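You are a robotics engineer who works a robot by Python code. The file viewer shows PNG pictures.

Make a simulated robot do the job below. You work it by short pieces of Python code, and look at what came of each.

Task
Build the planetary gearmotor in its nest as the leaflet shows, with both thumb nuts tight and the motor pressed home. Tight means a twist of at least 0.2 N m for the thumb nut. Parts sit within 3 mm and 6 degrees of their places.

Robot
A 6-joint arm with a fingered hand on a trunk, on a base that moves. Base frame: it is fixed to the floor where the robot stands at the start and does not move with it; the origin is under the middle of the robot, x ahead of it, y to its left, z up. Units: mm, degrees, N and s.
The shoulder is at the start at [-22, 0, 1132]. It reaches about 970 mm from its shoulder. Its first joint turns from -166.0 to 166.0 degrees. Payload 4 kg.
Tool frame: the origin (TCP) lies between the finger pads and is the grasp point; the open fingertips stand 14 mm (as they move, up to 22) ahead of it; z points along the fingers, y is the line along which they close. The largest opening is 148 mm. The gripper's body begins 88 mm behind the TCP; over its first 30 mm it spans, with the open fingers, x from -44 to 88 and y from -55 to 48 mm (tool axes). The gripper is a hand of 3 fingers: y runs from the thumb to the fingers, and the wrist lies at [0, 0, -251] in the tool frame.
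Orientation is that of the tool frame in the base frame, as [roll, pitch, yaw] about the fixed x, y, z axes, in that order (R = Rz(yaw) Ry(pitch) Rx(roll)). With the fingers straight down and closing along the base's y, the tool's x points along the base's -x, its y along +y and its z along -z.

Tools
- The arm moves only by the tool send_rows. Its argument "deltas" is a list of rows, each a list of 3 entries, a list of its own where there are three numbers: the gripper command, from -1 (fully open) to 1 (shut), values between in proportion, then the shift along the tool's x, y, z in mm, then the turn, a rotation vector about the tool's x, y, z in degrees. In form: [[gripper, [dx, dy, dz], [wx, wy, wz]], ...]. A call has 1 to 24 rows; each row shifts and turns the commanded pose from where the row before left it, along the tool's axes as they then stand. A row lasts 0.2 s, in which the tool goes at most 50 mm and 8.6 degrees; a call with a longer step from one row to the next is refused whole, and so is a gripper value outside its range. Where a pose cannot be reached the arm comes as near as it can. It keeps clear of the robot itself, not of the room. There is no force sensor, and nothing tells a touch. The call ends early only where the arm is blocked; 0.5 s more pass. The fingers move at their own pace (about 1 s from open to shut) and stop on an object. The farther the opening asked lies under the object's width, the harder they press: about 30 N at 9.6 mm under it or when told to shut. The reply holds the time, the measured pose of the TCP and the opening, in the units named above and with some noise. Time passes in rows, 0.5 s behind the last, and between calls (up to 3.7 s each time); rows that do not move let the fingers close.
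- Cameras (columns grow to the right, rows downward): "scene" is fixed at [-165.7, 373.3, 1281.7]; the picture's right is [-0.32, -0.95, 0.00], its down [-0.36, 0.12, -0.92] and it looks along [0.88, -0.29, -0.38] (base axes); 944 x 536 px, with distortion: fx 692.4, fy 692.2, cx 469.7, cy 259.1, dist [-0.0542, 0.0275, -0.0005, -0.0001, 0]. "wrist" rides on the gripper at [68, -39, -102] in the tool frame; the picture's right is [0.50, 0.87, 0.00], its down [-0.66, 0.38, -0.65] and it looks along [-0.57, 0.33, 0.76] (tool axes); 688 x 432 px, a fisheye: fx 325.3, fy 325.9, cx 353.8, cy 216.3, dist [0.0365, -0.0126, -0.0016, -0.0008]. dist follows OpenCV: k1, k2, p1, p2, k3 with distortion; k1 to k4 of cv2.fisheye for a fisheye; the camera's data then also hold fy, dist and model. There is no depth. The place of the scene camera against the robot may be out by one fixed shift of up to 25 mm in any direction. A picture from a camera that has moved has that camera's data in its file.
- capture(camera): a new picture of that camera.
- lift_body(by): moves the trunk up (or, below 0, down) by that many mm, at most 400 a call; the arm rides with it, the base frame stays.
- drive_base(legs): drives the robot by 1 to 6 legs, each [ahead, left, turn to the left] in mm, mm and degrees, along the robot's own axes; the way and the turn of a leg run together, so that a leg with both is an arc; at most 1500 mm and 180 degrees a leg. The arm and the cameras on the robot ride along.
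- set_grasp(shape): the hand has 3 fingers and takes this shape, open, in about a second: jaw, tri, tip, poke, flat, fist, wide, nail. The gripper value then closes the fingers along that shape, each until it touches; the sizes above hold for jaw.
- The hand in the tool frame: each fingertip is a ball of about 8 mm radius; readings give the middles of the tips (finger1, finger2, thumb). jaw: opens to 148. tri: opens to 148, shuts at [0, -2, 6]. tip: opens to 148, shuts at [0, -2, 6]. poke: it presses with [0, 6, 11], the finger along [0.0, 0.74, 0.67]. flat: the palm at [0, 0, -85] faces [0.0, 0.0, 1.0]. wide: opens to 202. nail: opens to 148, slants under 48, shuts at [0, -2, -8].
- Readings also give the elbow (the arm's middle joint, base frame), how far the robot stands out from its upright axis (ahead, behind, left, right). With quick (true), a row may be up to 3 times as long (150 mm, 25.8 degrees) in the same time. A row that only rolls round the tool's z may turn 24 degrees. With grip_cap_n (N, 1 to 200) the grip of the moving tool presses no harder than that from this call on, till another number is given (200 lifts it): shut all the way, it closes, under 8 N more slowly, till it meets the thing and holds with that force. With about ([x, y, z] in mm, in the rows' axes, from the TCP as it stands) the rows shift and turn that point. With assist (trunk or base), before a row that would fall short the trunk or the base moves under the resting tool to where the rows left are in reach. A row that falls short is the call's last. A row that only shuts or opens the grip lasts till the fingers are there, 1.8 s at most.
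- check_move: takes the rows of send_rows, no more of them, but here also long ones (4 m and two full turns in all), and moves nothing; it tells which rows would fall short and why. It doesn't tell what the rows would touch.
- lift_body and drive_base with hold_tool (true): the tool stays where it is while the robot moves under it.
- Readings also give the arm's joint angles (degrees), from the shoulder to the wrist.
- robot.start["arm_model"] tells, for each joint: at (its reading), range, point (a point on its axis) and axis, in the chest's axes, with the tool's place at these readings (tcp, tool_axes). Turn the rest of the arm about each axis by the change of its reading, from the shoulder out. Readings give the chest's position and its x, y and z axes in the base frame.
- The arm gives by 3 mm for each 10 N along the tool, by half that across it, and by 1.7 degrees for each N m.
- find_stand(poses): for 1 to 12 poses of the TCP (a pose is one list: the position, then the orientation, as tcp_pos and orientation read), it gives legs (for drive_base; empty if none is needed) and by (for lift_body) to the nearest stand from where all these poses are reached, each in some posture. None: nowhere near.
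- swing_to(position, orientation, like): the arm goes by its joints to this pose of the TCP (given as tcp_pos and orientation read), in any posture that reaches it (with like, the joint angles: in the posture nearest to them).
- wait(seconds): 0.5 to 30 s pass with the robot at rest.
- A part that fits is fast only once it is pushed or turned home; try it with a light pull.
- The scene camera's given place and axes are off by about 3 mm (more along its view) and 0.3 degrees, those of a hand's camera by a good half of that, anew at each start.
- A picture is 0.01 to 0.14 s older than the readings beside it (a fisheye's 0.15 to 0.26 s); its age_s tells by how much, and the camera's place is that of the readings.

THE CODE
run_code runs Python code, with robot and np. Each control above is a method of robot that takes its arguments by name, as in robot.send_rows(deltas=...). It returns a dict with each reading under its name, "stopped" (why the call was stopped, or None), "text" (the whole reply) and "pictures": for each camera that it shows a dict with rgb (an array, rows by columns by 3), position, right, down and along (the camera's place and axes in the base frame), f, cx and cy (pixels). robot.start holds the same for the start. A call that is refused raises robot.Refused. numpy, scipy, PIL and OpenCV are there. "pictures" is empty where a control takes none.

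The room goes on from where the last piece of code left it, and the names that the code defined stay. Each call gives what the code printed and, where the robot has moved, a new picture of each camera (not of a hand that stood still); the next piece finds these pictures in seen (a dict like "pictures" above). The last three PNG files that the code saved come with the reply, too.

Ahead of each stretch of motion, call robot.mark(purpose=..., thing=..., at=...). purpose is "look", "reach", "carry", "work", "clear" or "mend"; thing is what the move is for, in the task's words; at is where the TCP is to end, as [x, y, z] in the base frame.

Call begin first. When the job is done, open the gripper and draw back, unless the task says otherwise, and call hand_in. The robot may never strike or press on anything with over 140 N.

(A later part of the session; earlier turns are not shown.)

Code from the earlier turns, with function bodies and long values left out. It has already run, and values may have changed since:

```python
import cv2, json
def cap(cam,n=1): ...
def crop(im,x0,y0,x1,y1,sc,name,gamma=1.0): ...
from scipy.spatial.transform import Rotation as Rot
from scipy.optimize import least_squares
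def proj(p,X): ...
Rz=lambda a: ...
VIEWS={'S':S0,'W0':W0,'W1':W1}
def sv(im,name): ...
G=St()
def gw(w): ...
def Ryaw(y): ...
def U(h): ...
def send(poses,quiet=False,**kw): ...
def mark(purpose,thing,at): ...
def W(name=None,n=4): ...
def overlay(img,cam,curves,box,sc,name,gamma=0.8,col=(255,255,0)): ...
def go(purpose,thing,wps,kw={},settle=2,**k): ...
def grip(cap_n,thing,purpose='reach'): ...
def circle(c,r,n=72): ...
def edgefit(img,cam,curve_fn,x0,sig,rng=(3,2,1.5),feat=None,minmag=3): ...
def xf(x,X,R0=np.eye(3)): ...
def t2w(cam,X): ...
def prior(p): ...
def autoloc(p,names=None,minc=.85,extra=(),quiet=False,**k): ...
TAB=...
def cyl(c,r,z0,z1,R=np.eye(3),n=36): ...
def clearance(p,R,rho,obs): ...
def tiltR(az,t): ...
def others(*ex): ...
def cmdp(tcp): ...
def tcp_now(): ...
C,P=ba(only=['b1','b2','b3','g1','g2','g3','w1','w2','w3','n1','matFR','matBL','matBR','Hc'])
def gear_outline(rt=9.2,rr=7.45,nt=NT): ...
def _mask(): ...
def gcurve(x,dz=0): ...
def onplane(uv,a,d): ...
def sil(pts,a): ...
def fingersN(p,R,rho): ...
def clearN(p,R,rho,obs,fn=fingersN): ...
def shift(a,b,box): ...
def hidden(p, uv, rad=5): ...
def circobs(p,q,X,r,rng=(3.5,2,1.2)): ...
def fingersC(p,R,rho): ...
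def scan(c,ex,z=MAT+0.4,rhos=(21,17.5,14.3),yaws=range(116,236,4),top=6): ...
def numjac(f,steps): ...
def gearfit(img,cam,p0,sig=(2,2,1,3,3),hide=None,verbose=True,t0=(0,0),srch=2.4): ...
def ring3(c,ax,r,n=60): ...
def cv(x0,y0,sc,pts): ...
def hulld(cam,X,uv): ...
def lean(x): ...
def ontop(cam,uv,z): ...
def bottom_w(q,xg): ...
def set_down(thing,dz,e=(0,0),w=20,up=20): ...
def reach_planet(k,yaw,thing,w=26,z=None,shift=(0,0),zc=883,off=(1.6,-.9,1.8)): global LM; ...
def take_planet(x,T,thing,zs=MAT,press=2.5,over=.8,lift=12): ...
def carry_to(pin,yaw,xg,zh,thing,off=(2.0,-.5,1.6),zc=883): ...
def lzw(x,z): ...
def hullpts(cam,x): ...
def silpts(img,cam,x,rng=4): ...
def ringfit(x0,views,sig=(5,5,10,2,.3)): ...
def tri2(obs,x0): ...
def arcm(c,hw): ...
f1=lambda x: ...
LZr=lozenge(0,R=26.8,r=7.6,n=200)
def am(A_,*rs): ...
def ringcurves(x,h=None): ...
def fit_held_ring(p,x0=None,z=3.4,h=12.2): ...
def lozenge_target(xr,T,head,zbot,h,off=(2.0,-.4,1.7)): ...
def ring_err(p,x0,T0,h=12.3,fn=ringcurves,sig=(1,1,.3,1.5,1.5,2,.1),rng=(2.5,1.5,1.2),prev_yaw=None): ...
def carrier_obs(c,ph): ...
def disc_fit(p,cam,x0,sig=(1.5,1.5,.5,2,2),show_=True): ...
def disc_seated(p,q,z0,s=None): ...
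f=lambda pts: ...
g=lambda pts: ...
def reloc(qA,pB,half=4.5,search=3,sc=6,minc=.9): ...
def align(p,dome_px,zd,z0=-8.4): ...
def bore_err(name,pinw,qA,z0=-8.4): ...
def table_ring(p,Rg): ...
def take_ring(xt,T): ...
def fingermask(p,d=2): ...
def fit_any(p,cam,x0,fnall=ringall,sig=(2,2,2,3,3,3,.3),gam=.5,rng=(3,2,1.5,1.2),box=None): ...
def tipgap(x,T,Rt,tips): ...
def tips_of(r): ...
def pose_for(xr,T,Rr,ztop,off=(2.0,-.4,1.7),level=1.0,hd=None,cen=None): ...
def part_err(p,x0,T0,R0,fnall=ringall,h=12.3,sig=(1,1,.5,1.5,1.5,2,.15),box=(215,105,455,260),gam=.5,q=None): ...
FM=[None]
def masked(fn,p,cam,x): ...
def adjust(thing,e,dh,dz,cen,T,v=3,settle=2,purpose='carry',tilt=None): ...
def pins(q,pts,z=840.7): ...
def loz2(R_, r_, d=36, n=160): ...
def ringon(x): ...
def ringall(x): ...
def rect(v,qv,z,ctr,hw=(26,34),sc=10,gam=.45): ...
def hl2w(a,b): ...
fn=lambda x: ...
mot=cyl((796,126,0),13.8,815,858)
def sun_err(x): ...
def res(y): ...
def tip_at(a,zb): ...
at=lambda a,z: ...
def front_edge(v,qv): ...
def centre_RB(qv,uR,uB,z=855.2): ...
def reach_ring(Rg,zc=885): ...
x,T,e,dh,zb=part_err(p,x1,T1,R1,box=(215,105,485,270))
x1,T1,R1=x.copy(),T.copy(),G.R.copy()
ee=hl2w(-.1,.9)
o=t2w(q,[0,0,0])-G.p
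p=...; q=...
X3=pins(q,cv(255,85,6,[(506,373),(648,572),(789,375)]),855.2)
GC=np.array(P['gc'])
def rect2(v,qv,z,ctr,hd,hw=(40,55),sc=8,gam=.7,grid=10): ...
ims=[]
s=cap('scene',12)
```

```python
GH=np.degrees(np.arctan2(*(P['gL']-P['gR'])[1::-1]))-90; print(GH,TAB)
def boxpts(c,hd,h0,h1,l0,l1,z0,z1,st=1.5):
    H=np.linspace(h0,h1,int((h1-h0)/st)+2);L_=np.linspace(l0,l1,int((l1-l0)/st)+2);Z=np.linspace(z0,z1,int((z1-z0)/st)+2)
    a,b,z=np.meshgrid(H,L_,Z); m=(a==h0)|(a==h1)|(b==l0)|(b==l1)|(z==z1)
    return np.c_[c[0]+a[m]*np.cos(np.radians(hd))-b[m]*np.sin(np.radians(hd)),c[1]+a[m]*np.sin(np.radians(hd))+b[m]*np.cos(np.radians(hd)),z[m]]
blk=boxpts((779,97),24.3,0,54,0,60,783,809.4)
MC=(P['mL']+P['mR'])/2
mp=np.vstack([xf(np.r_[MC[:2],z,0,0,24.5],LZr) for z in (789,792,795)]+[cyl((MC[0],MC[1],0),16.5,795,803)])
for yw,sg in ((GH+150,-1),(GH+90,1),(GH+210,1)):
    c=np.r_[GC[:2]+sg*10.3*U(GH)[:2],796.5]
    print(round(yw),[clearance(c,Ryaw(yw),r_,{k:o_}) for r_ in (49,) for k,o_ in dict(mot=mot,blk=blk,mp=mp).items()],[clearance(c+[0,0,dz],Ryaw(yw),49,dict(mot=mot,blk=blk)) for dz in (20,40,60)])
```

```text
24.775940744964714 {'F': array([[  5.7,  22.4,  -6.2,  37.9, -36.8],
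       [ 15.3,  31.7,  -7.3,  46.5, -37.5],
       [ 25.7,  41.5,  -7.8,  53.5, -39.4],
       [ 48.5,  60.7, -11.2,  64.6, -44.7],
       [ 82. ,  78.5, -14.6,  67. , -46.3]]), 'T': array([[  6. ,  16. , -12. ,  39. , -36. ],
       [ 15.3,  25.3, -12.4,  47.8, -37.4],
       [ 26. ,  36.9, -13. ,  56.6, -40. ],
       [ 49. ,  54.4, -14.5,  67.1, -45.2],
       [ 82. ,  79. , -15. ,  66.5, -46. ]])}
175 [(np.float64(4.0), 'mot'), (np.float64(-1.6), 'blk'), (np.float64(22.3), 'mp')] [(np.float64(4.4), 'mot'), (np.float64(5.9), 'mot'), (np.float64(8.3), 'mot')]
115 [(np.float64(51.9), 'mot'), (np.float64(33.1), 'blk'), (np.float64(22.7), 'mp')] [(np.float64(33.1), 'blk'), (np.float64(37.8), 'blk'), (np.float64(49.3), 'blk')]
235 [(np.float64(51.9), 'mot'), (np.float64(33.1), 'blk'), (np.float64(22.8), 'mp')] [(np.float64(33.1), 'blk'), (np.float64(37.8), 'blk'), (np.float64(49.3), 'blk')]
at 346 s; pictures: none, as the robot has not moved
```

```python
c=np.r_[GC[:2]-6*U(GH)[:2],796.5]
print([clearance(c+[0,0,dz],Ryaw(GH+150),44.5,dict(mot=mot,blk=blk)) for dz in (0,20,40,60)])
c=np.r_[c[:2]-[2.0,0],826]; d=c[:2]-G.p[:2]; d/=np.linalg.norm(d)
go('reach','gold plate',[dict(p=np.r_[G.p[:2]+d*80,894],w=73,v=40,b=20),dict(p=np.r_[c[:2],882],yaw=GH+150,w=73,v=38,b=12),dict(p=c,v=22)],settle=3,kw=dict(grip_cap_n=200))
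p=W('gp_h',6); FM[0]=None
LZg=LZr.copy()
def goldall(x):
    L=[(LZg,np.ones(len(LZg))),(circle((0,36,0),3.1,40),np.ones(40)*2),(circle((0,-36,0),3.1,40),np.ones(40)*2),(circle((0,0,0),5.7,40),np.ones(40))]
    return [(xf(x,c),m) for c,m in L]
cam=prior(p); T=t2w(cam,[0,0,0]); print(T-G.p)
fn=lambda x:goldall(x)
xt,e_,n_=edgefit(p['f32'],cam,fn,np.r_[GC,0,0,GH,2.6],np.array([3,3,1.5,.3,.3,3,.2]),rng=(5,3,2,1.2)); print(xt,e_,n_,xt[:3]-T)
overlay(p['f32'],cam,[c_[m>0] for c_,m in fn(xt)],(235,80,475,240),5,'wz.png',gamma=.8);
```

```text
[(np.float64(1.5), 'blk'), (np.float64(3.8), 'mot'), (np.float64(6.7), 'mot'), (np.float64(9.7), 'mot')]
t 348.8 tcp [852.1  60.9 825.7] cmd [849.56  63.28 826.  ] err [ 2.54 -2.38 -0.3 ] rot err [0.01 0.1  0.22] yaw 174.8 w 71.8 stopped None
   tips [[36.8, 20.9, 5.1], [-38.2, 22.0, 5.8], [-0.6, -43.6, 5.6]] q [10.0, 51.4, 0.0, 76.7, 1.8, 44.9, -71.4]
[1.89 0.2  1.95]
[856.1   65.96 794.18   0.03  -1.1   24.32   2.6 ] 0.53 300 [  4.65   2.48 -33.77]
at 349 s; pictures: scene, wrist, wz.png
```

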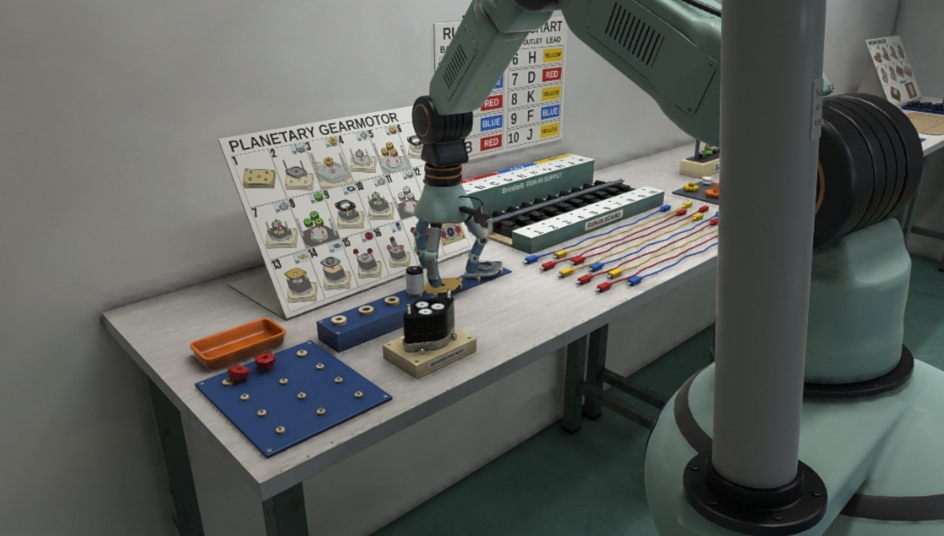

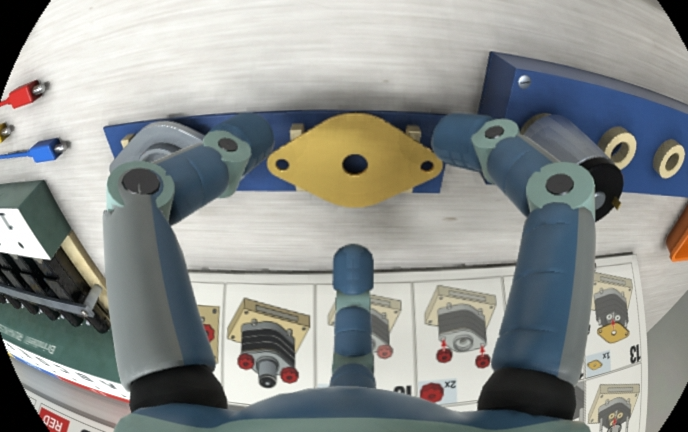

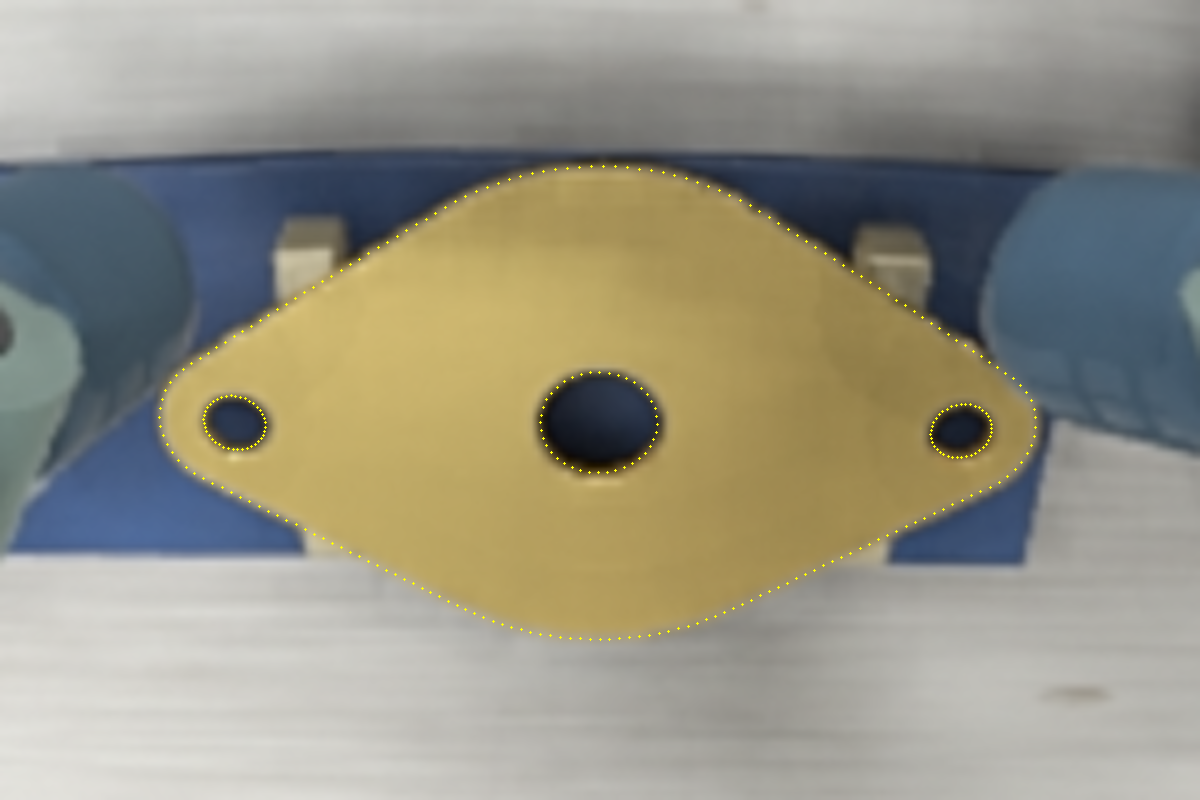

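```python
uvh=cv(235,80,5,[(961,430),(236,422),(600,423)])
for z in (791.6,792.6,793.6):
    X=np.array([ontop(cam,u,z) for u in uvh]); print(z,np.linalg.norm(X[0]-X[1]).round(2),(X[2]-T).round(2))
q=autoloc(p,names=['bsFR','gc','gL'],extra=[(P['gR'],uvh[1])],minc=.75); T=t2w(q,[0,0,0]); print(T-G.p,GC-T, np.linalg.norm(P['gL']-P['gR']))
def gold2(x):
    Lz=loz2(x[7],x[8])
    L=[(Lz,am(np.degrees(np.arctan2(Lz[:,1],Lz[:,0]))%360,(0,110),(250,360))),(circle((0,36,0),x[9],40),np.ones(40)*3),(circle((0,-36,0),x[9],40),np.ones(40)*3),(circle((0,0,0),x[6],40),np.ones(40))]
    return [(xf(np.r_[x[:3],0,0,x[5]],c),m) for c,m in L]
x_,e_,n_=edgefit(p['f32'],q,gold2,np.r_[GC,0,0,GH,5.7,27,7.8,3.1],np.array([3,3,3,1,1,3,1,1,1,1]),rng=(3,2,1.2,1.2)); print(x_,e_,n_)
crop(p['f32'],270,105,330,150,16,'n1.png',.7)
im=np.rot90(p['f32'][270:410,170:520],2); crop(np.ascontiguousarray(im),0,0,350,140,4,'n2.png',0.9)
```

```text
791.6 73.14 [  6.04   3.3  -36.35]
792.6 72.61 [  5.48   3.04 -35.35]
793.6 72.08 [  4.92   2.77 -34.35]
  loc shift [ 0.45 -0.42 -1.41] [-0.1   0.06 -0.32] {'x0': 0.15, 'bsFR': 0.43, 'gL': 0.46}
[ 2.45 -0.06  0.68] [  5.     2.57 -35.04] 71.90887495649231
[857.15  65.84 792.38   0.     0.    24.76   6.08  27.     7.96   3.24] 0.51 221
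at 349 s; pictures: n1.png, n2.png
```

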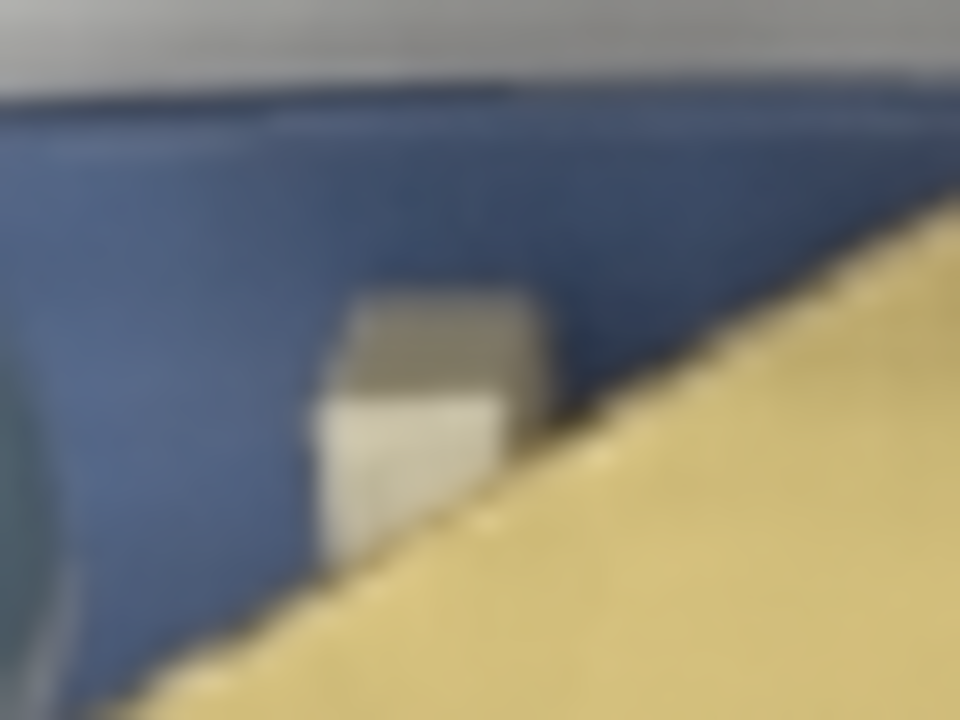

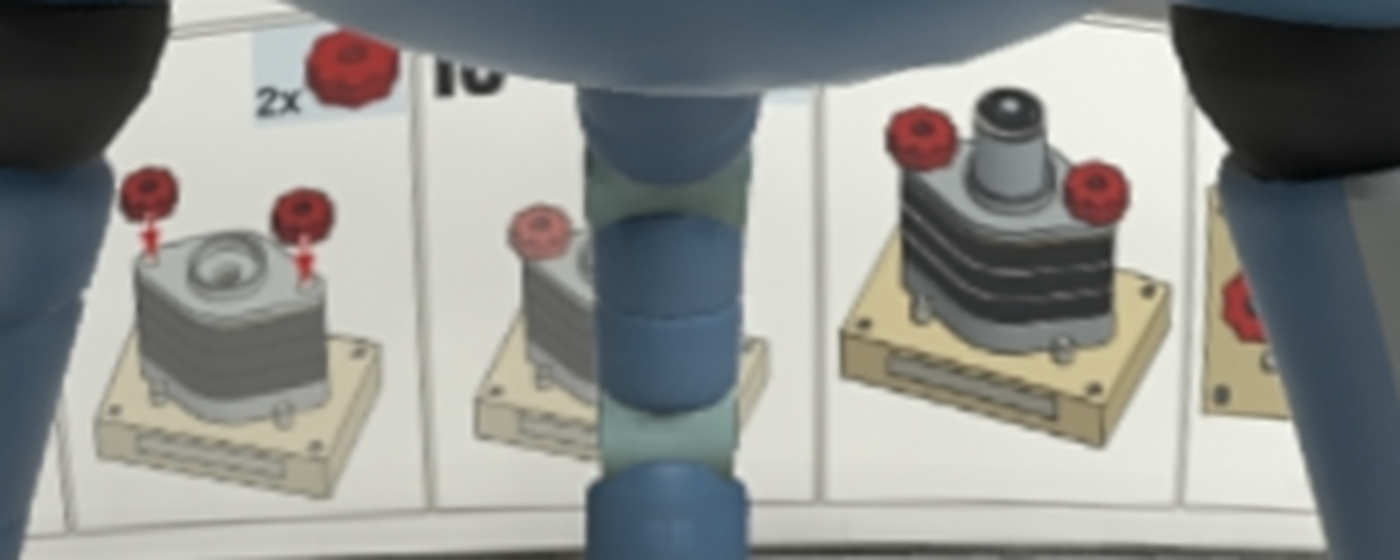

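```python
u=U(GH); c=G.p+[0,0,-30.4]-u*.5
go('reach','gold plate',[dict(p=c+[0,0,10],v=12,b=3),dict(p=c,v=6)],settle=1,acc=8)
c2=c-u*4.2; mark('reach','gold plate',c2)
send([(c-u*2,G.R,gw(68.5)),(c2,G.R,gw(64)),(c2,G.R,gw(60))],quiet=True)
grip(8,'gold plate')
p=W('gp_g',6); cam=prior(p); T=t2w(cam,[0,0,0])
LZg=loz2(27,7.96)
def goldall(x):
    L=[(LZg,np.ones(len(LZg))),(circle((0,36,0),3.24,40),np.ones(40)*2),(circle((0,-36,0),3.24,40),np.ones(40)*2),(circle((0,0,0),6.08,40),np.ones(40))]
    return [(xf(x,c),m) for c,m in L]
crop(p['f32'],215,105,485,270,5,'wz.png',.8)
```

```text
t 350.3 tcp [849.1  62.8 795.1] cmd [849.1   63.07 795.6 ] err [-0.   -0.27 -0.5 ] rot err [0.01 0.1  0.22] yaw 174.8 w 71.8 stopped None
   tips [[36.8, 20.9, 5.1], [-38.2, 22.0, 5.8], [-0.6, -43.6, 5.6]] q [9.9, 54.7, 0.0, 75.7, 1.8, 42.6, -71.4]
t 352.1 tcp [846.5  60.6 797.3] cmd [845.29  61.31 795.6 ] err [ 1.21 -0.71  1.7 ] rot err [ 0.   -0.    0.32] yaw 174.8 w 55.4 stopped None
   tips [[29.8, 16.5, 5.7], [-30.9, 17.0, 7.3], [0.7, -37.6, 5.9]] q [10.0, 54.0, 0.0, 77.1, 1.9, 41.7, -71.6]
at 352 s; pictures: scene, wrist, wz.png
```

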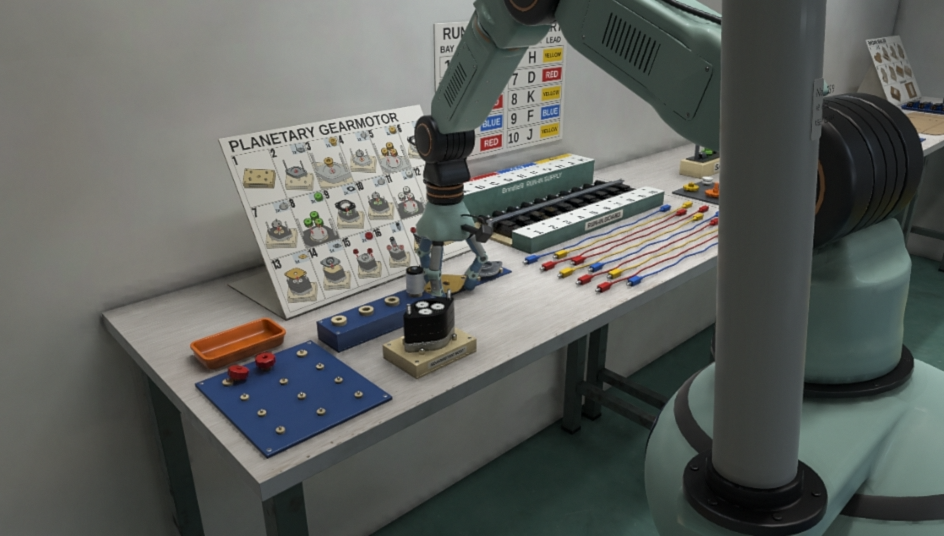

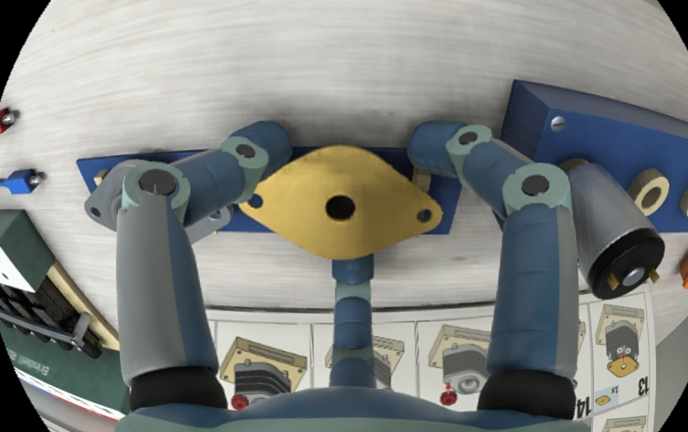

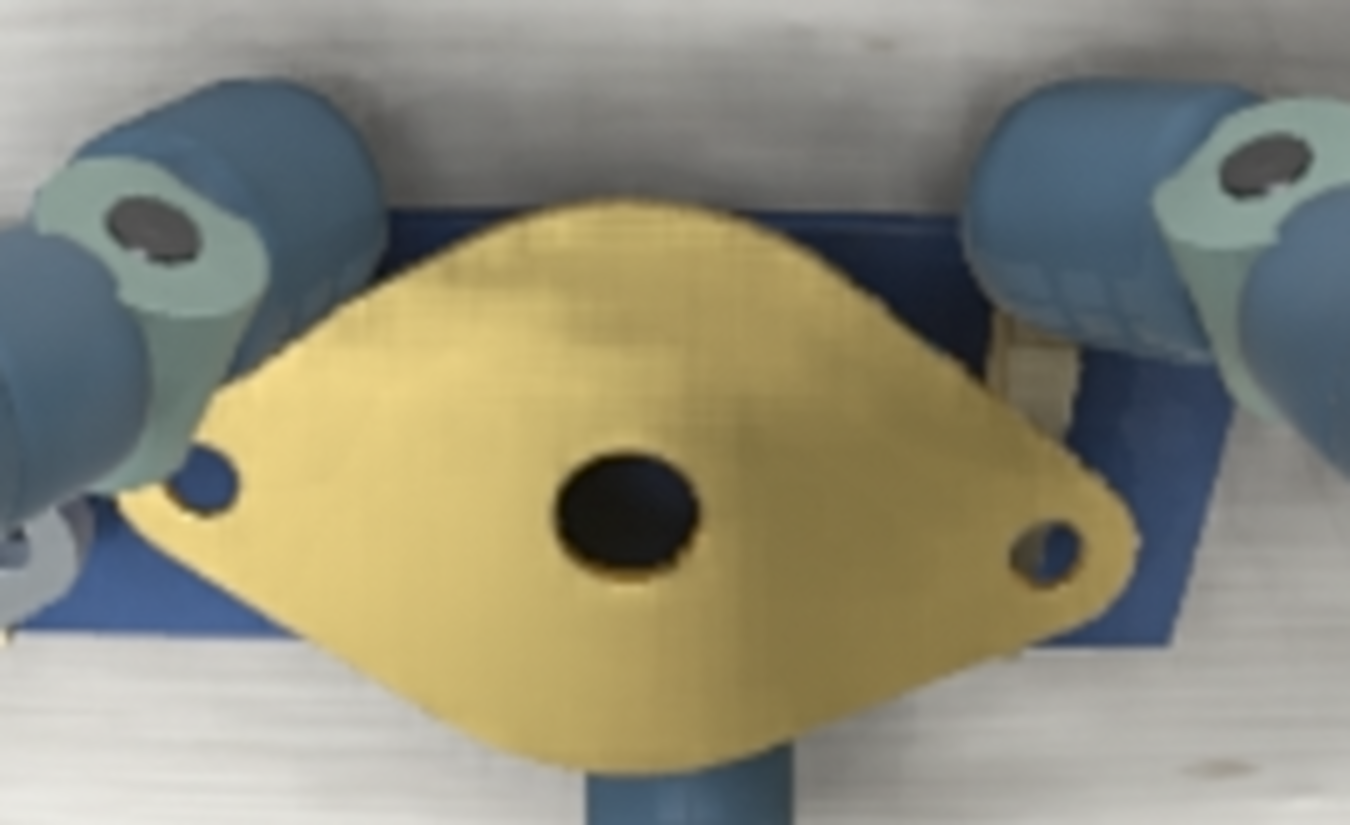

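```python
uvh=cv(215,105,5,[(1047,553),(203,480),(628,515)])
def pnp_plate(cam,uvh,z0):
    X=np.array([ontop(cam,u,z0) for u in uvh]); hd=np.degrees(np.arctan2(*(X[0]-X[1])[1::-1]))-90
    f=lambda x:np.r_[(proj(cam,xf(x,[[0,36,0],[0,-36,0],[0,0,0]]))-uvh).ravel(),x[3:5]/30]
    return least_squares(f,np.r_[X[2],0,0,hd]).x
q=autoloc(p,names=['bsFR'],minc=.7); T=t2w(q,[0,0,0]); print(T-G.p)
x0=np.r_[pnp_plate(q,uvh,795),1.5]; print(x0)
best=None
for tp in (-8,0,8):
    xx=x0.copy(); xx[3:5]+=np.cross([0,0,1.],U(GH))[:2]*tp
    fn=lambda x:goldall(x)
    x_,e_,n_=edgefit(p['f32'],q,fn,xx,np.array([3,3,3,10,10,5,.2]),rng=(6,4,2,1.2,1.2))
    R_=Rot.from_rotvec(np.radians(x_[3:6])).as_matrix(); print(x_.round(2),e_,n_,'normal(head,left)',np.degrees(Rz(-GH)@R_[:,2])[:2].round(1),'rel GC',(Rz(-GH)@(x_[:3]-GC)).round(1))
    if best is None or n_/e_>best[0]: best=(n_/e_,x_)
x_=best[1]
print('tips rel GC',[(Rz(-GH)@(t2w(q,t)-GC)).round(1) for t in tips_of(G.last)])
overlay(p['f32'],q,[c_[m>0] for c_,m in fn(x_)],(215,105,485,270),5,'wz.png',gamma=.8)
s=cap('scene',12); overlay(s['f32'],C['S'],[goldall(x_)[0][0][::2]],(405,255,495,310),14,'sz.png',gamma=.8);
```

```text
loc shift [ 0.37 -0.7  -0.48] [ 0.01 -0.06 -0.03] {'bsFR': 0.04}
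[ 2.61 -0.38  1.76]
[856.84  58.93 794.67   0.25   0.04  19.08   1.5 ]
[856.85  58.91 794.89   1.87 -10.71  18.96   1.5 ] 0.5 248 normal(head,left) [-10.7   1. ] rel GC [-3.  -6.2  3.2]
[856.84  58.91 794.9    1.86 -10.71  18.94   1.5 ] 0.5 248 normal(head,left) [-10.7   1. ] rel GC [-3.  -6.2  3.3]
[856.85  58.91 794.88   1.86 -10.73  18.93   1.5 ] 0.5 248 normal(head,left) [-10.7   1. ] rel GC [-3.  -6.2  3.2]
tips rel GC [array([-28.1,  28.4,  -0.1]), array([25. , -1.1, -1.4]), array([-29.4, -33. ,  -0.2])]
at 352 s; pictures: wz.png, sz.png
```

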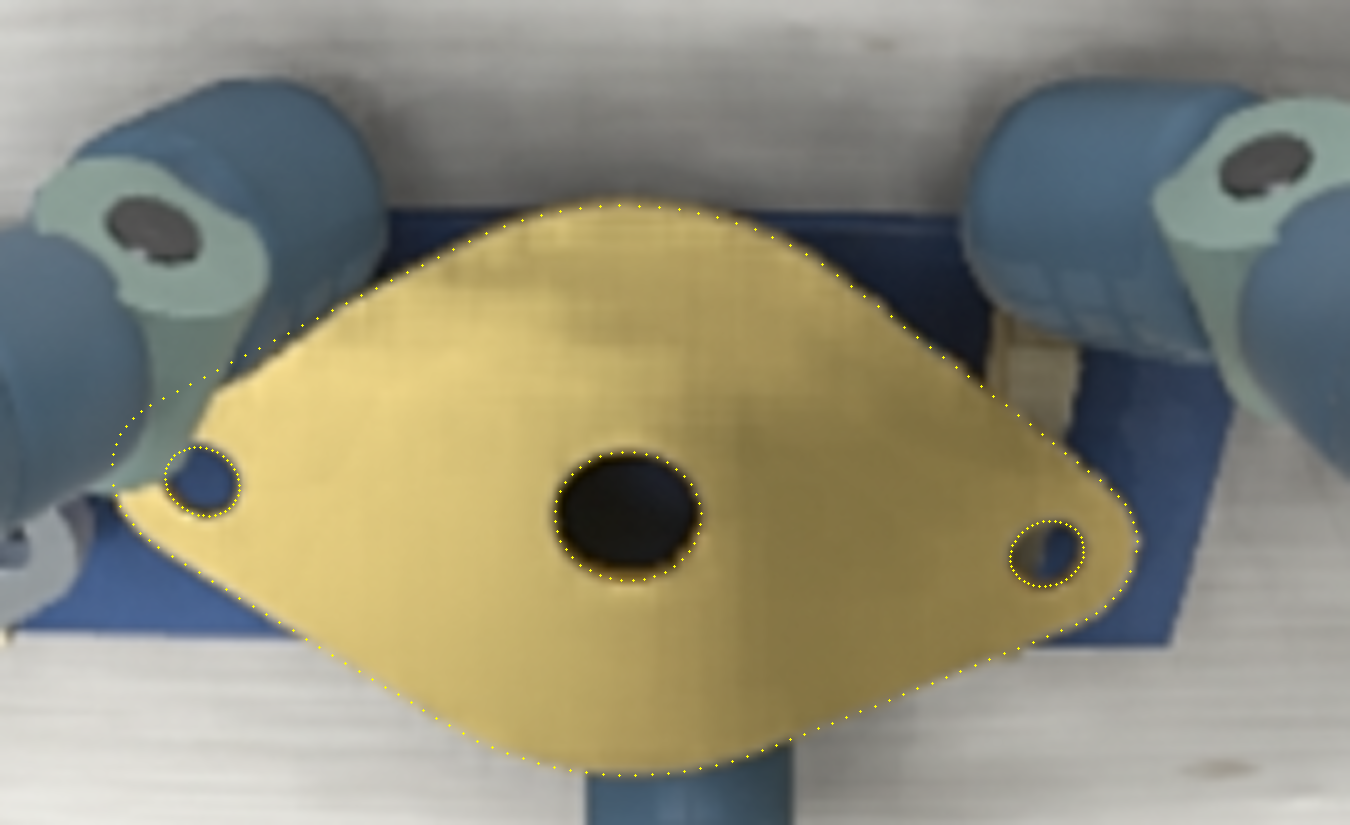

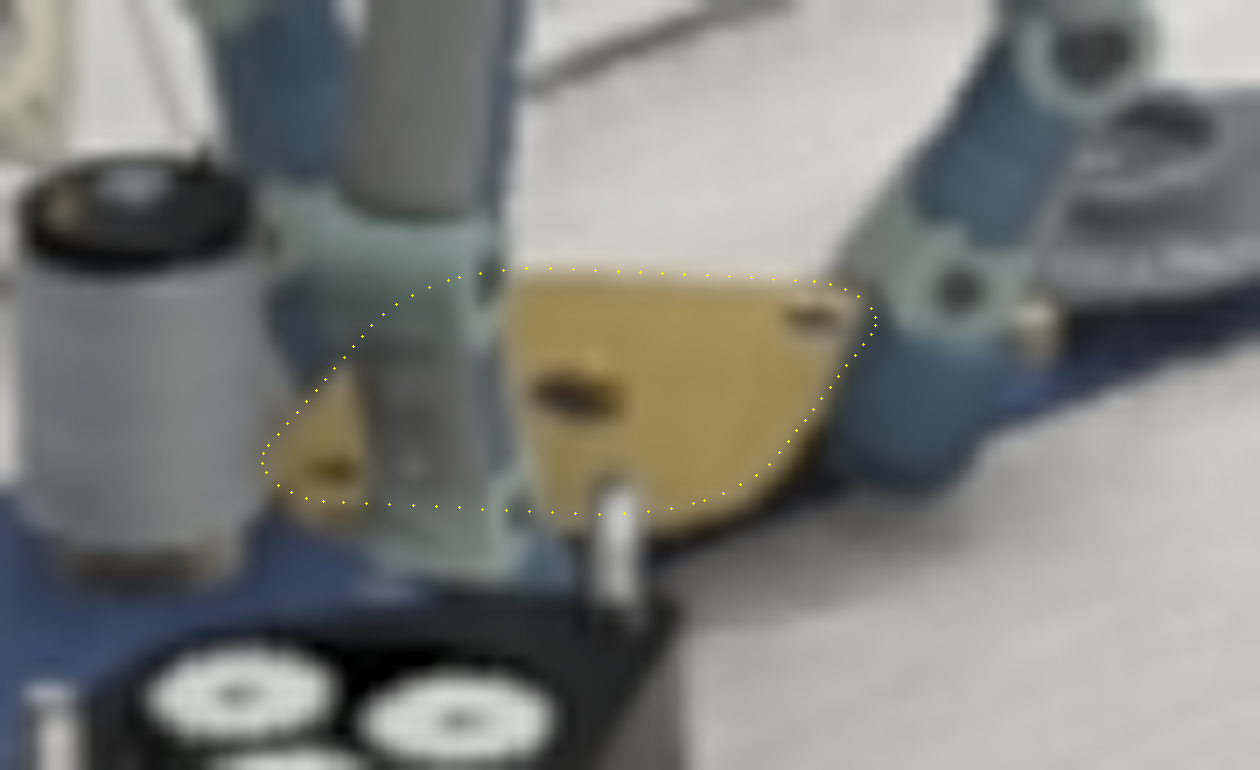

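```python
xp=x_.copy()
qh=autoloc(VIEWS['gp_h'],names=['bsFR','gc','gL'],extra=[(P['gR'],cv(235,80,5,[(236,422)])[0])],minc=.75,quiet=True)
hl=lambda X:(Rz(-GH)@(X-np.r_[GC[:2],0])).round(1)
for z in (782.7,783.7):
    print(z,'front top edge',hl(ontop(q,cv(215,105,5,[(900,232)])[0],z)),hl(ontop(qh,cv(235,80,5,[(830,170)])[0],z)),'back',hl(ontop(q,cv(215,105,5,[(1100,644)])[0],z)),hl(ontop(qh,cv(235,80,5,[(960,563)])[0],z)),hl(ontop(qh,cv(235,80,5,[(200,552)])[0],z)))
print('front bottom edge on table',hl(ontop(q,cv(215,105,5,[(900,212)])[0],780.7)),hl(ontop(qh,cv(235,80,5,[(830,152)])[0],780.7)))
for z in (789.6,790.6):
    print(z,'rail front top',[hl(ontop(qh,u_,z)) for u_ in cv(235,80,5,[(276,250),(333,249),(873,258),(930,258)])],hl(ontop(q,cv(215,105,5,[(1040,346)])[0],z)),'rail back',hl(ontop(qh,cv(235,80,5,[(870,563)])[0],z)))
print('rail foot',[hl(ontop(qh,u_,783.2)) for u_ in cv(235,80,5,[(287,218),(342,217),(862,227),(917,227)])])
crop(s['f32'],440,255,500,300,20,'sz.png',.7)
print(G.log[-3][3]['fingertips'],G.log[-2][3]['fingertips'],G.log[-2][3]['tcp_pos'],G.log[-2][3]['width'])
```

```text
782.7 front top edge [-23.5  16.  782.7] [-23.2  21.9 782.7] back [ 23.2  40.7 782.7] [ 23.6  41.2 782.7] [ 23.2 -44.8 782.7]
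783.7 front top edge [-24.   15.9 783.7] [-23.6  21.7 783.7] back [ 22.2  40.3 783.7] [ 22.8  40.9 783.7] [ 22.5 -44.5 783.7]
front bottom edge on table [-24.3  16.2 780.7] [-24.3  22.  780.7]
789.6 rail front top [array([-17.5, -30.7, 789.6]), array([-17.5, -25.2, 789.6]), array([-17.3,  25.7, 789.6]), array([-17.5,  31.1, 789.6])] [-17.1  27.4 789.6] rail back [ 18.7  29.3 789.6]
790.6 rail front top [array([-18. , -30.5, 790.6]), array([-18. , -25. , 790.6]), array([-17.8,  25.5, 790.6]), array([-18. ,  30.9, 790.6])] [-17.8  27.1 790.6] rail back [ 17.9  29.1 790.6]
rail foot [array([-17.9, -30.6, 783.2]), array([-17.9, -25.2, 783.2]), array([-17.5,  25.5, 783.2]), array([-17.8,  30.9, 783.2])]
[[36.8, 20.9, 5.1], [-38.2, 22.0, 5.8], [-0.6, -43.6, 5.6]] [[29.4, 17.4, 4.0], [-31.8, 18.6, 4.8], [0.0, -37.8, 4.6]] [846.1, 59.3, 796.5] 61.3
at 352 s; pictures: sz.png
```

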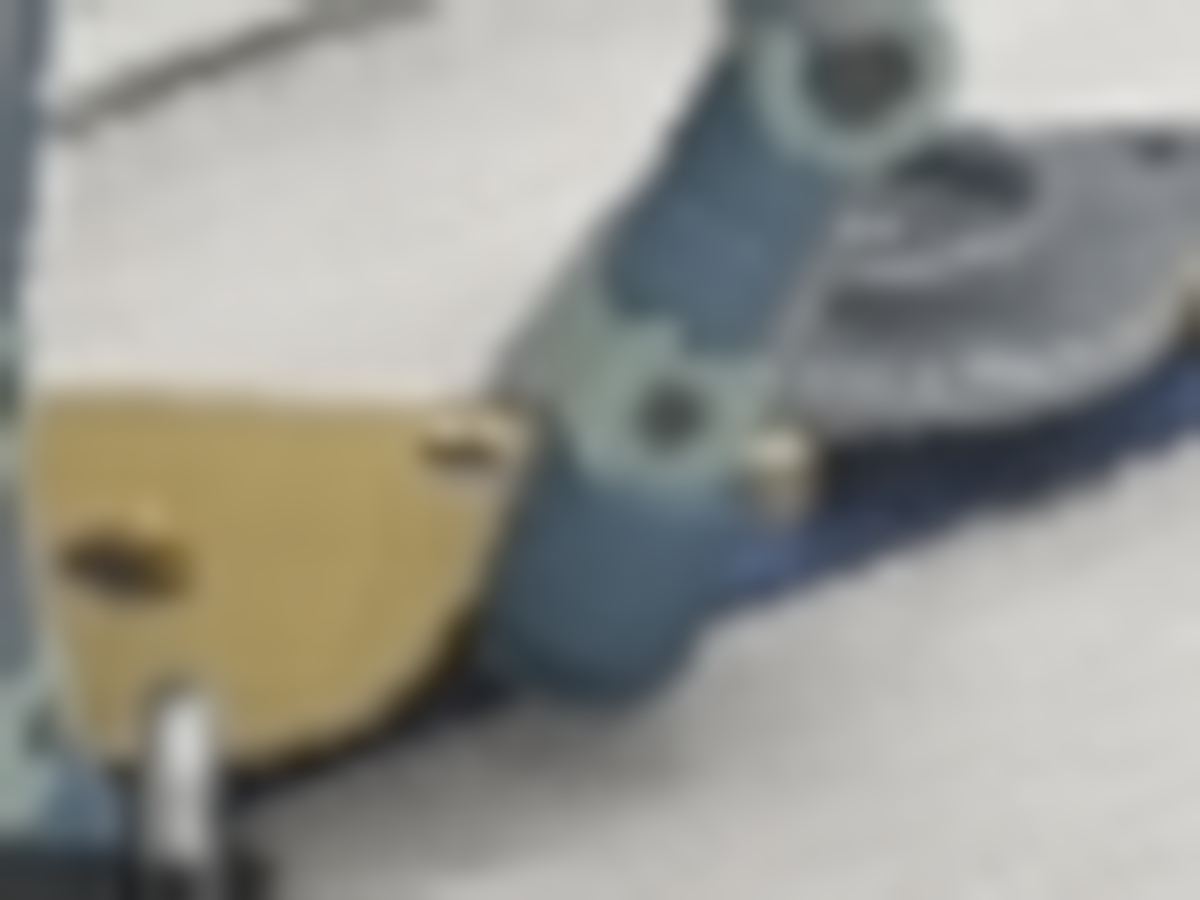

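```python
def g2w(h,l,z=0): return np.r_[GC[:2]+h*U(GH)[:2]+l*U(GH+90)[:2],z]
OFFG=np.array([2.4,-.3,0])
c=g2w(-8.5,-5,798.0)-OFFG
print([clearance(c+OFFG,G.R,50,{k:o_}) for k,o_ in dict(mot=mot,blk=blk,mp=mp).items()])
p0=G.p.copy(); mark('mend','gold plate',c)
send([(p0+[0,0,1.5],G.R,gw(62)),(p0+[0,0,2.4],G.R,gw(67)),(p0*.6+c*.4+[0,0,1.4],G.R,gw(73)),(p0*.2+c*.8+[0,0,.5],G.R,gw(79)),(c,G.R,gw(84)),(c,G.R,gw(84)),(c,G.R,gw(84))],grip_cap_n=200)
p=W('gp_o',6); q=autoloc(p,names=['bsFR'],minc=.7); T=t2w(q,[0,0,0]); print(T-G.p,hl(T))
crop(p['f32'],215,105,485,270,5,'wz.png',.8)
```

```text
[(np.float64(7.9), 'mot'), (np.float64(2.9), 'blk'), (np.float64(18.0), 'mp')]
t 353.8 tcp [849.9  57.8 799.3] cmd [848.98  57.99 798.  ] err [ 0.92 -0.19  1.3 ] rot err [0.01 0.1  0.32] yaw 174.8 w 83.3 stopped None
   tips [[43.2, 25.4, 5.9], [-42.7, 26.3, 6.4], [-0.2, -50.6, 6.4]] q [10.3, 54.2, 0.0, 76.3, 1.9, 42.5, -71.9]
  loc shift [ 0.59 -0.38 -0.3 ] [-0.02 -0.06 -0.01] {'bsFR': 0.04}
[ 2.32 -0.33  1.49] [ -8.6  -5.  799.5]
at 354 s; pictures: scene, wrist, wz.png
```

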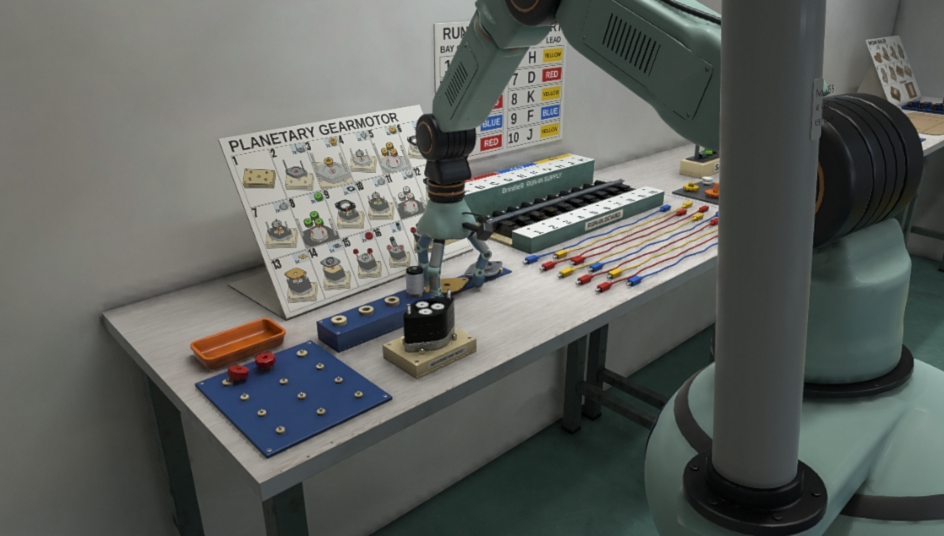

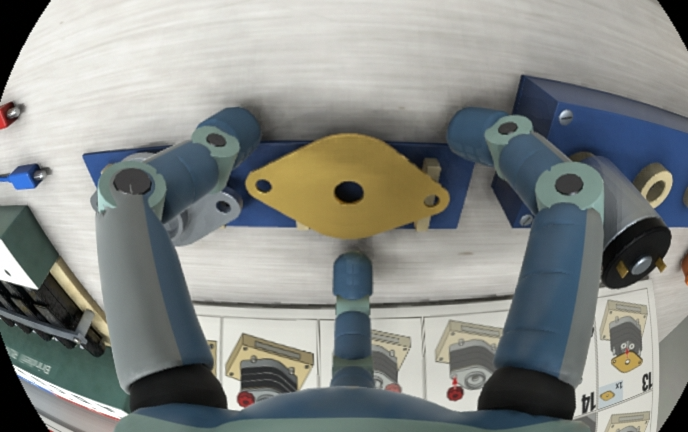

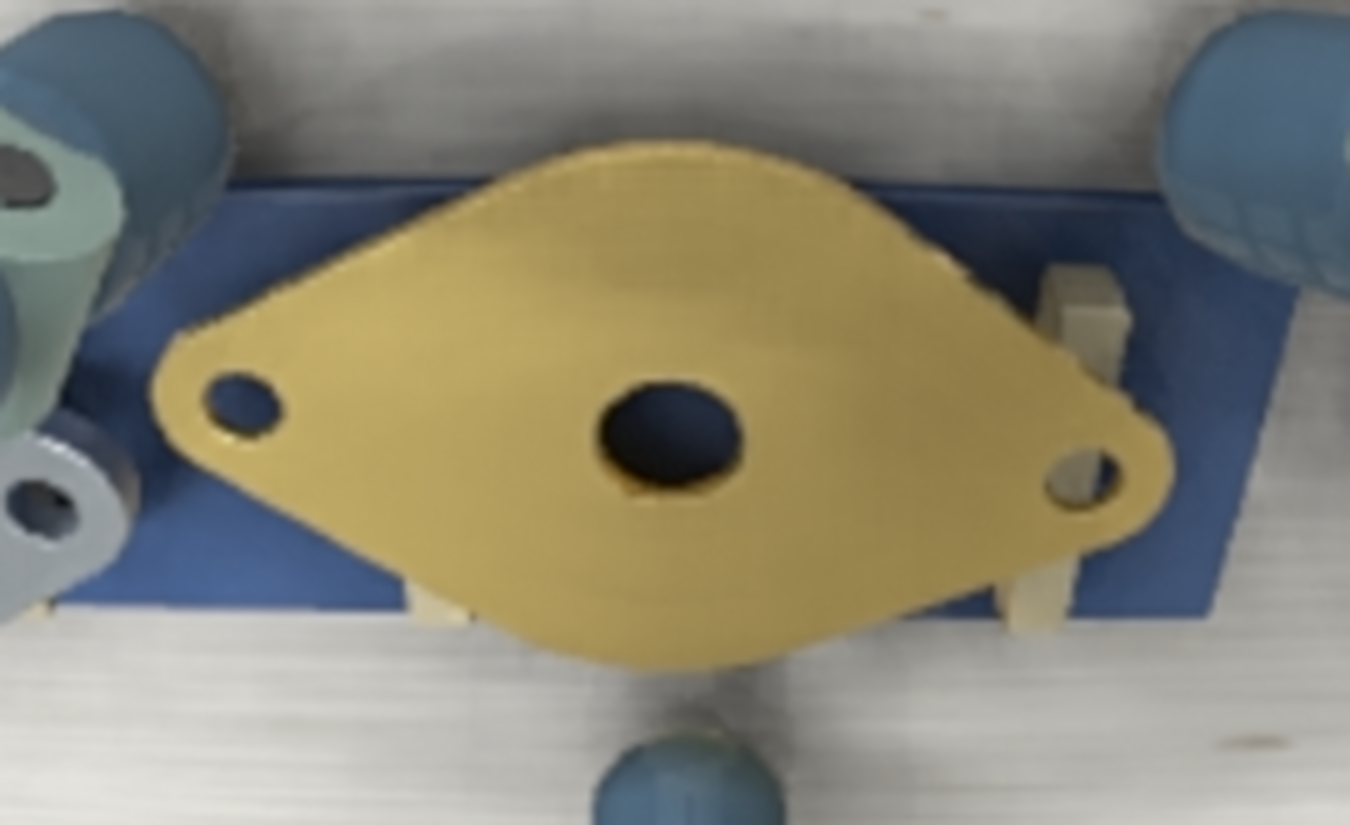

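```python
def fit_gold(p,cam,x0,sig=(3,3,2,4,4,5,.2),rng=(4,2,1.2,1.2),mask=True,box=(215,105,485,270),ref=None):
    x=np.array(x0,float)
    for it in range(2):
        fn=masked(goldall,p,cam,x) if mask else goldall
        x,e_,n_=edgefit(p['f32'],cam,fn,x,np.array(sig),rng=rng if it==0 else (1.5,1.2))
    R_=Rot.from_rotvec(np.radians(x[3:6])).as_matrix(); head=np.degrees(np.arctan2(R_[1,0],R_[0,0])); T=t2w(cam,[0,0,0])
    print('  plate rel TCP',(Rz(-head)@(x[:3]-T)).round(2),'tilt',np.degrees(Rz(-head)@R_[:,2])[:2].round(2),'head',round(head,2),e_,n_)
    if box: overlay(p['f32'],cam,[c_[m>0] for c_,m in fn(x)],box,5,'wz.png',gamma=.8)
    return x,T,R_,head
x0=np.r_[pnp_plate(q,cv(215,105,5,[(1085,479),(245,405),(670,436)]),792),1.5]
xg0,T,R_,head=fit_gold(p,q,x0,mask=False,box=None); print(hl(xg0[:3]))
dz=(xg0[2]-.75+6.4)-T[2]; print('dz',dz)
tgt=g2w(-9.3,hl(xg0[:3])[1]); c=G.p+np.r_[(tgt-T)[:2],np.clip(dz,-2.2,-.8)]
mark('mend','gold plate',c); p0=G.p.copy()
send([((p0+c)/2,G.R,gw(78)),(c,G.R,gw(71)),(c,G.R,gw(65)),(c,G.R,gw(65)),(c,G.R,gw(65))])
p=W('gp_p',6); q=autoloc(p,names=['bsFR'],minc=.7)
xg1,T,R_,head=fit_gold(p,q,xg0,mask=False); print(hl(xg1[:3]),hl(T))
```

```text
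plate rel TCP [ 2.67 -1.83 -6.77] tilt [-0.03  0.45] head 18.48 0.6 254
[ -6.1  -7.1 792.7]
dz -1.1155863878191212
t 355.2 tcp [850.3  55.4 797.5] cmd [849.21  55.78 796.88] err [ 1.09 -0.38  0.62] rot err [0.01 0.1  0.32] yaw 174.8 w 65.8 stopped None
   tips [[35.7, 19.9, 5.6], [-35.2, 21.6, 6.2], [0.1, -40.5, 6.8]] q [10.5, 54.3, 0.0, 76.3, 2.0, 42.5, -72.2]
  loc shift [ 0.34 -0.72 -0.54] [ 0.01 -0.06 -0.03] {'bsFR': 0.05}
  plate rel TCP [ 2.01  0.38 -5.84] tilt [-0.33 -0.04] head 20.2 0.53 246
[ -7.3  -6.9 792.5] [ -9.4  -7.2 798.4]
at 355 s; pictures: scene, wrist, wz.png
```

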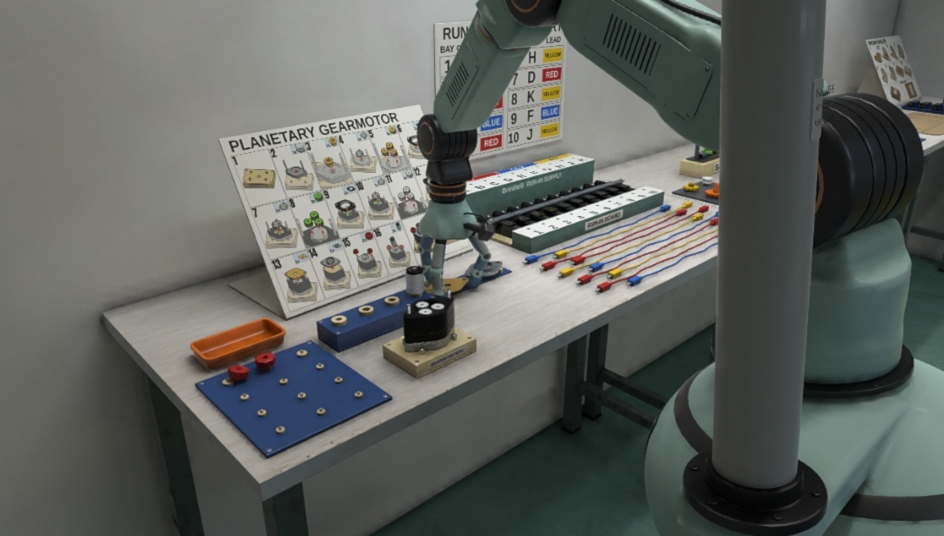

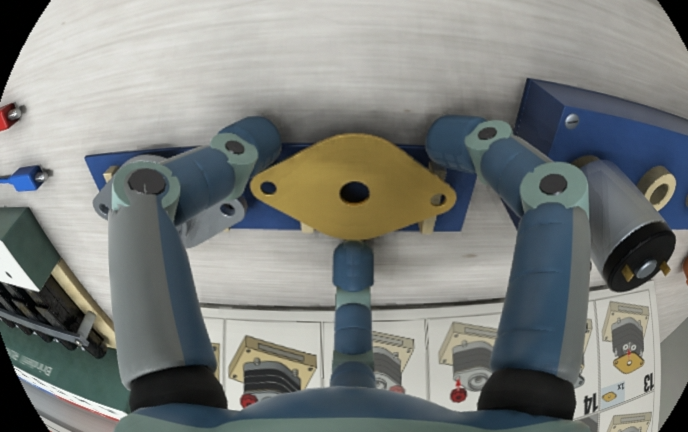

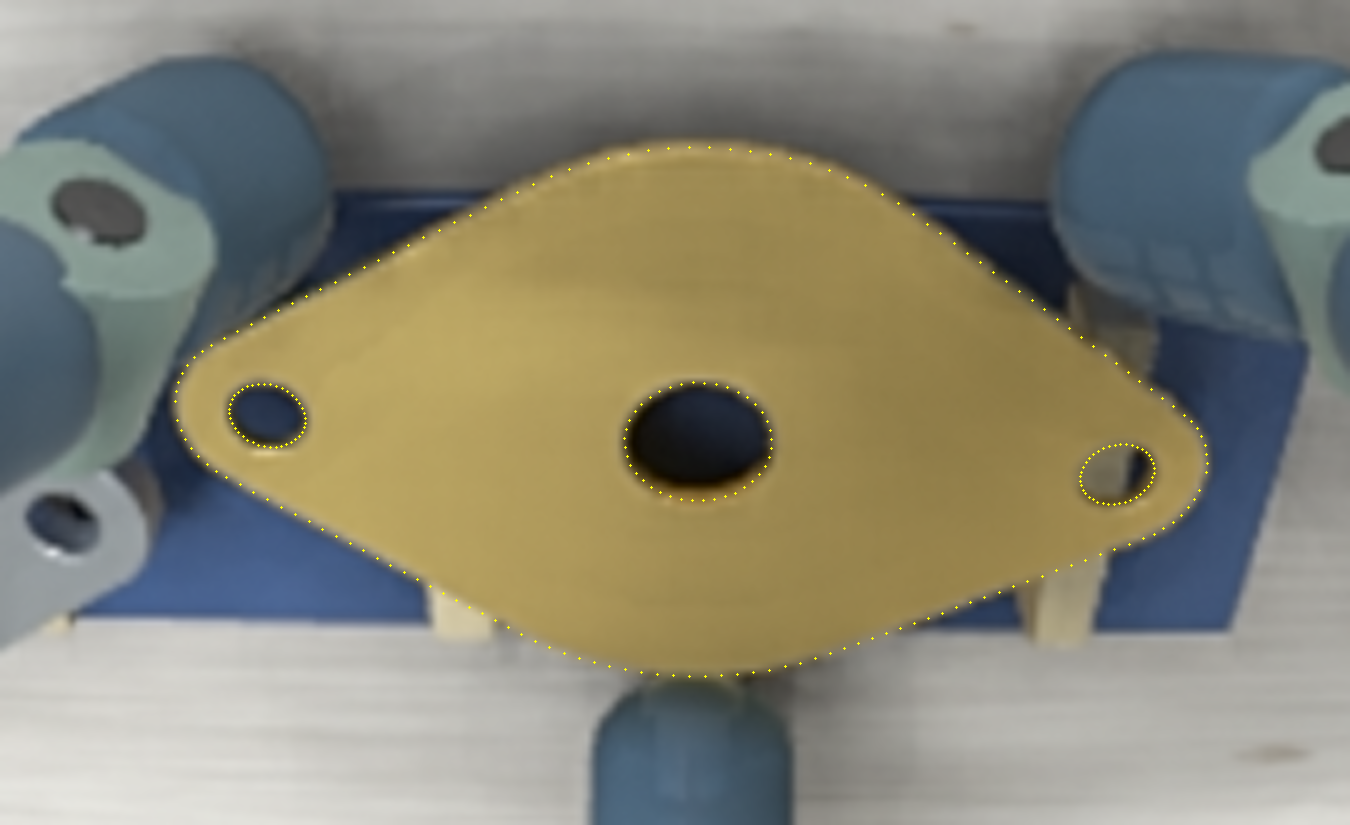

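```python
c=G.p+[0,0,-.7]; mark('mend','gold plate',c)
send([(c,G.R,G.g)],quiet=True)
grip(4,'gold plate','mend')
p=W('gp_g2',6); q=autoloc(p,names=['bsFR'],minc=.7)
FM[0]=None
xg2,T,R_,head=fit_gold(p,q,xg1,mask=False); print(hl(xg2[:3]),hl(T))
```

```text
t 356.8 tcp [849.3  54.2 796.8] cmd [849.21  55.78 796.18] err [ 0.09 -1.58  0.62] rot err [-0.09  0.11  0.32] yaw 174.8 w 55.9 stopped None
   tips [[29.9, 15.7, 6.1], [-30.6, 17.8, 4.6], [0.2, -35.1, 5.8]] q [10.5, 54.4, 0.0, 76.3, 1.9, 42.4, -72.1]
  loc shift [ 0.13 -0.69 -0.57] [ 0.02 -0.05 -0.04] {'bsFR': 0.04}
  plate rel TCP [ 2.6   0.85 -4.39] tilt [-1.08 -0.21] head 21.57 0.58 225
[ -7.3  -6.5 793. ] [ -9.9  -7.2 797.3]
at 357 s; pictures: scene, wrist, wz.png
```

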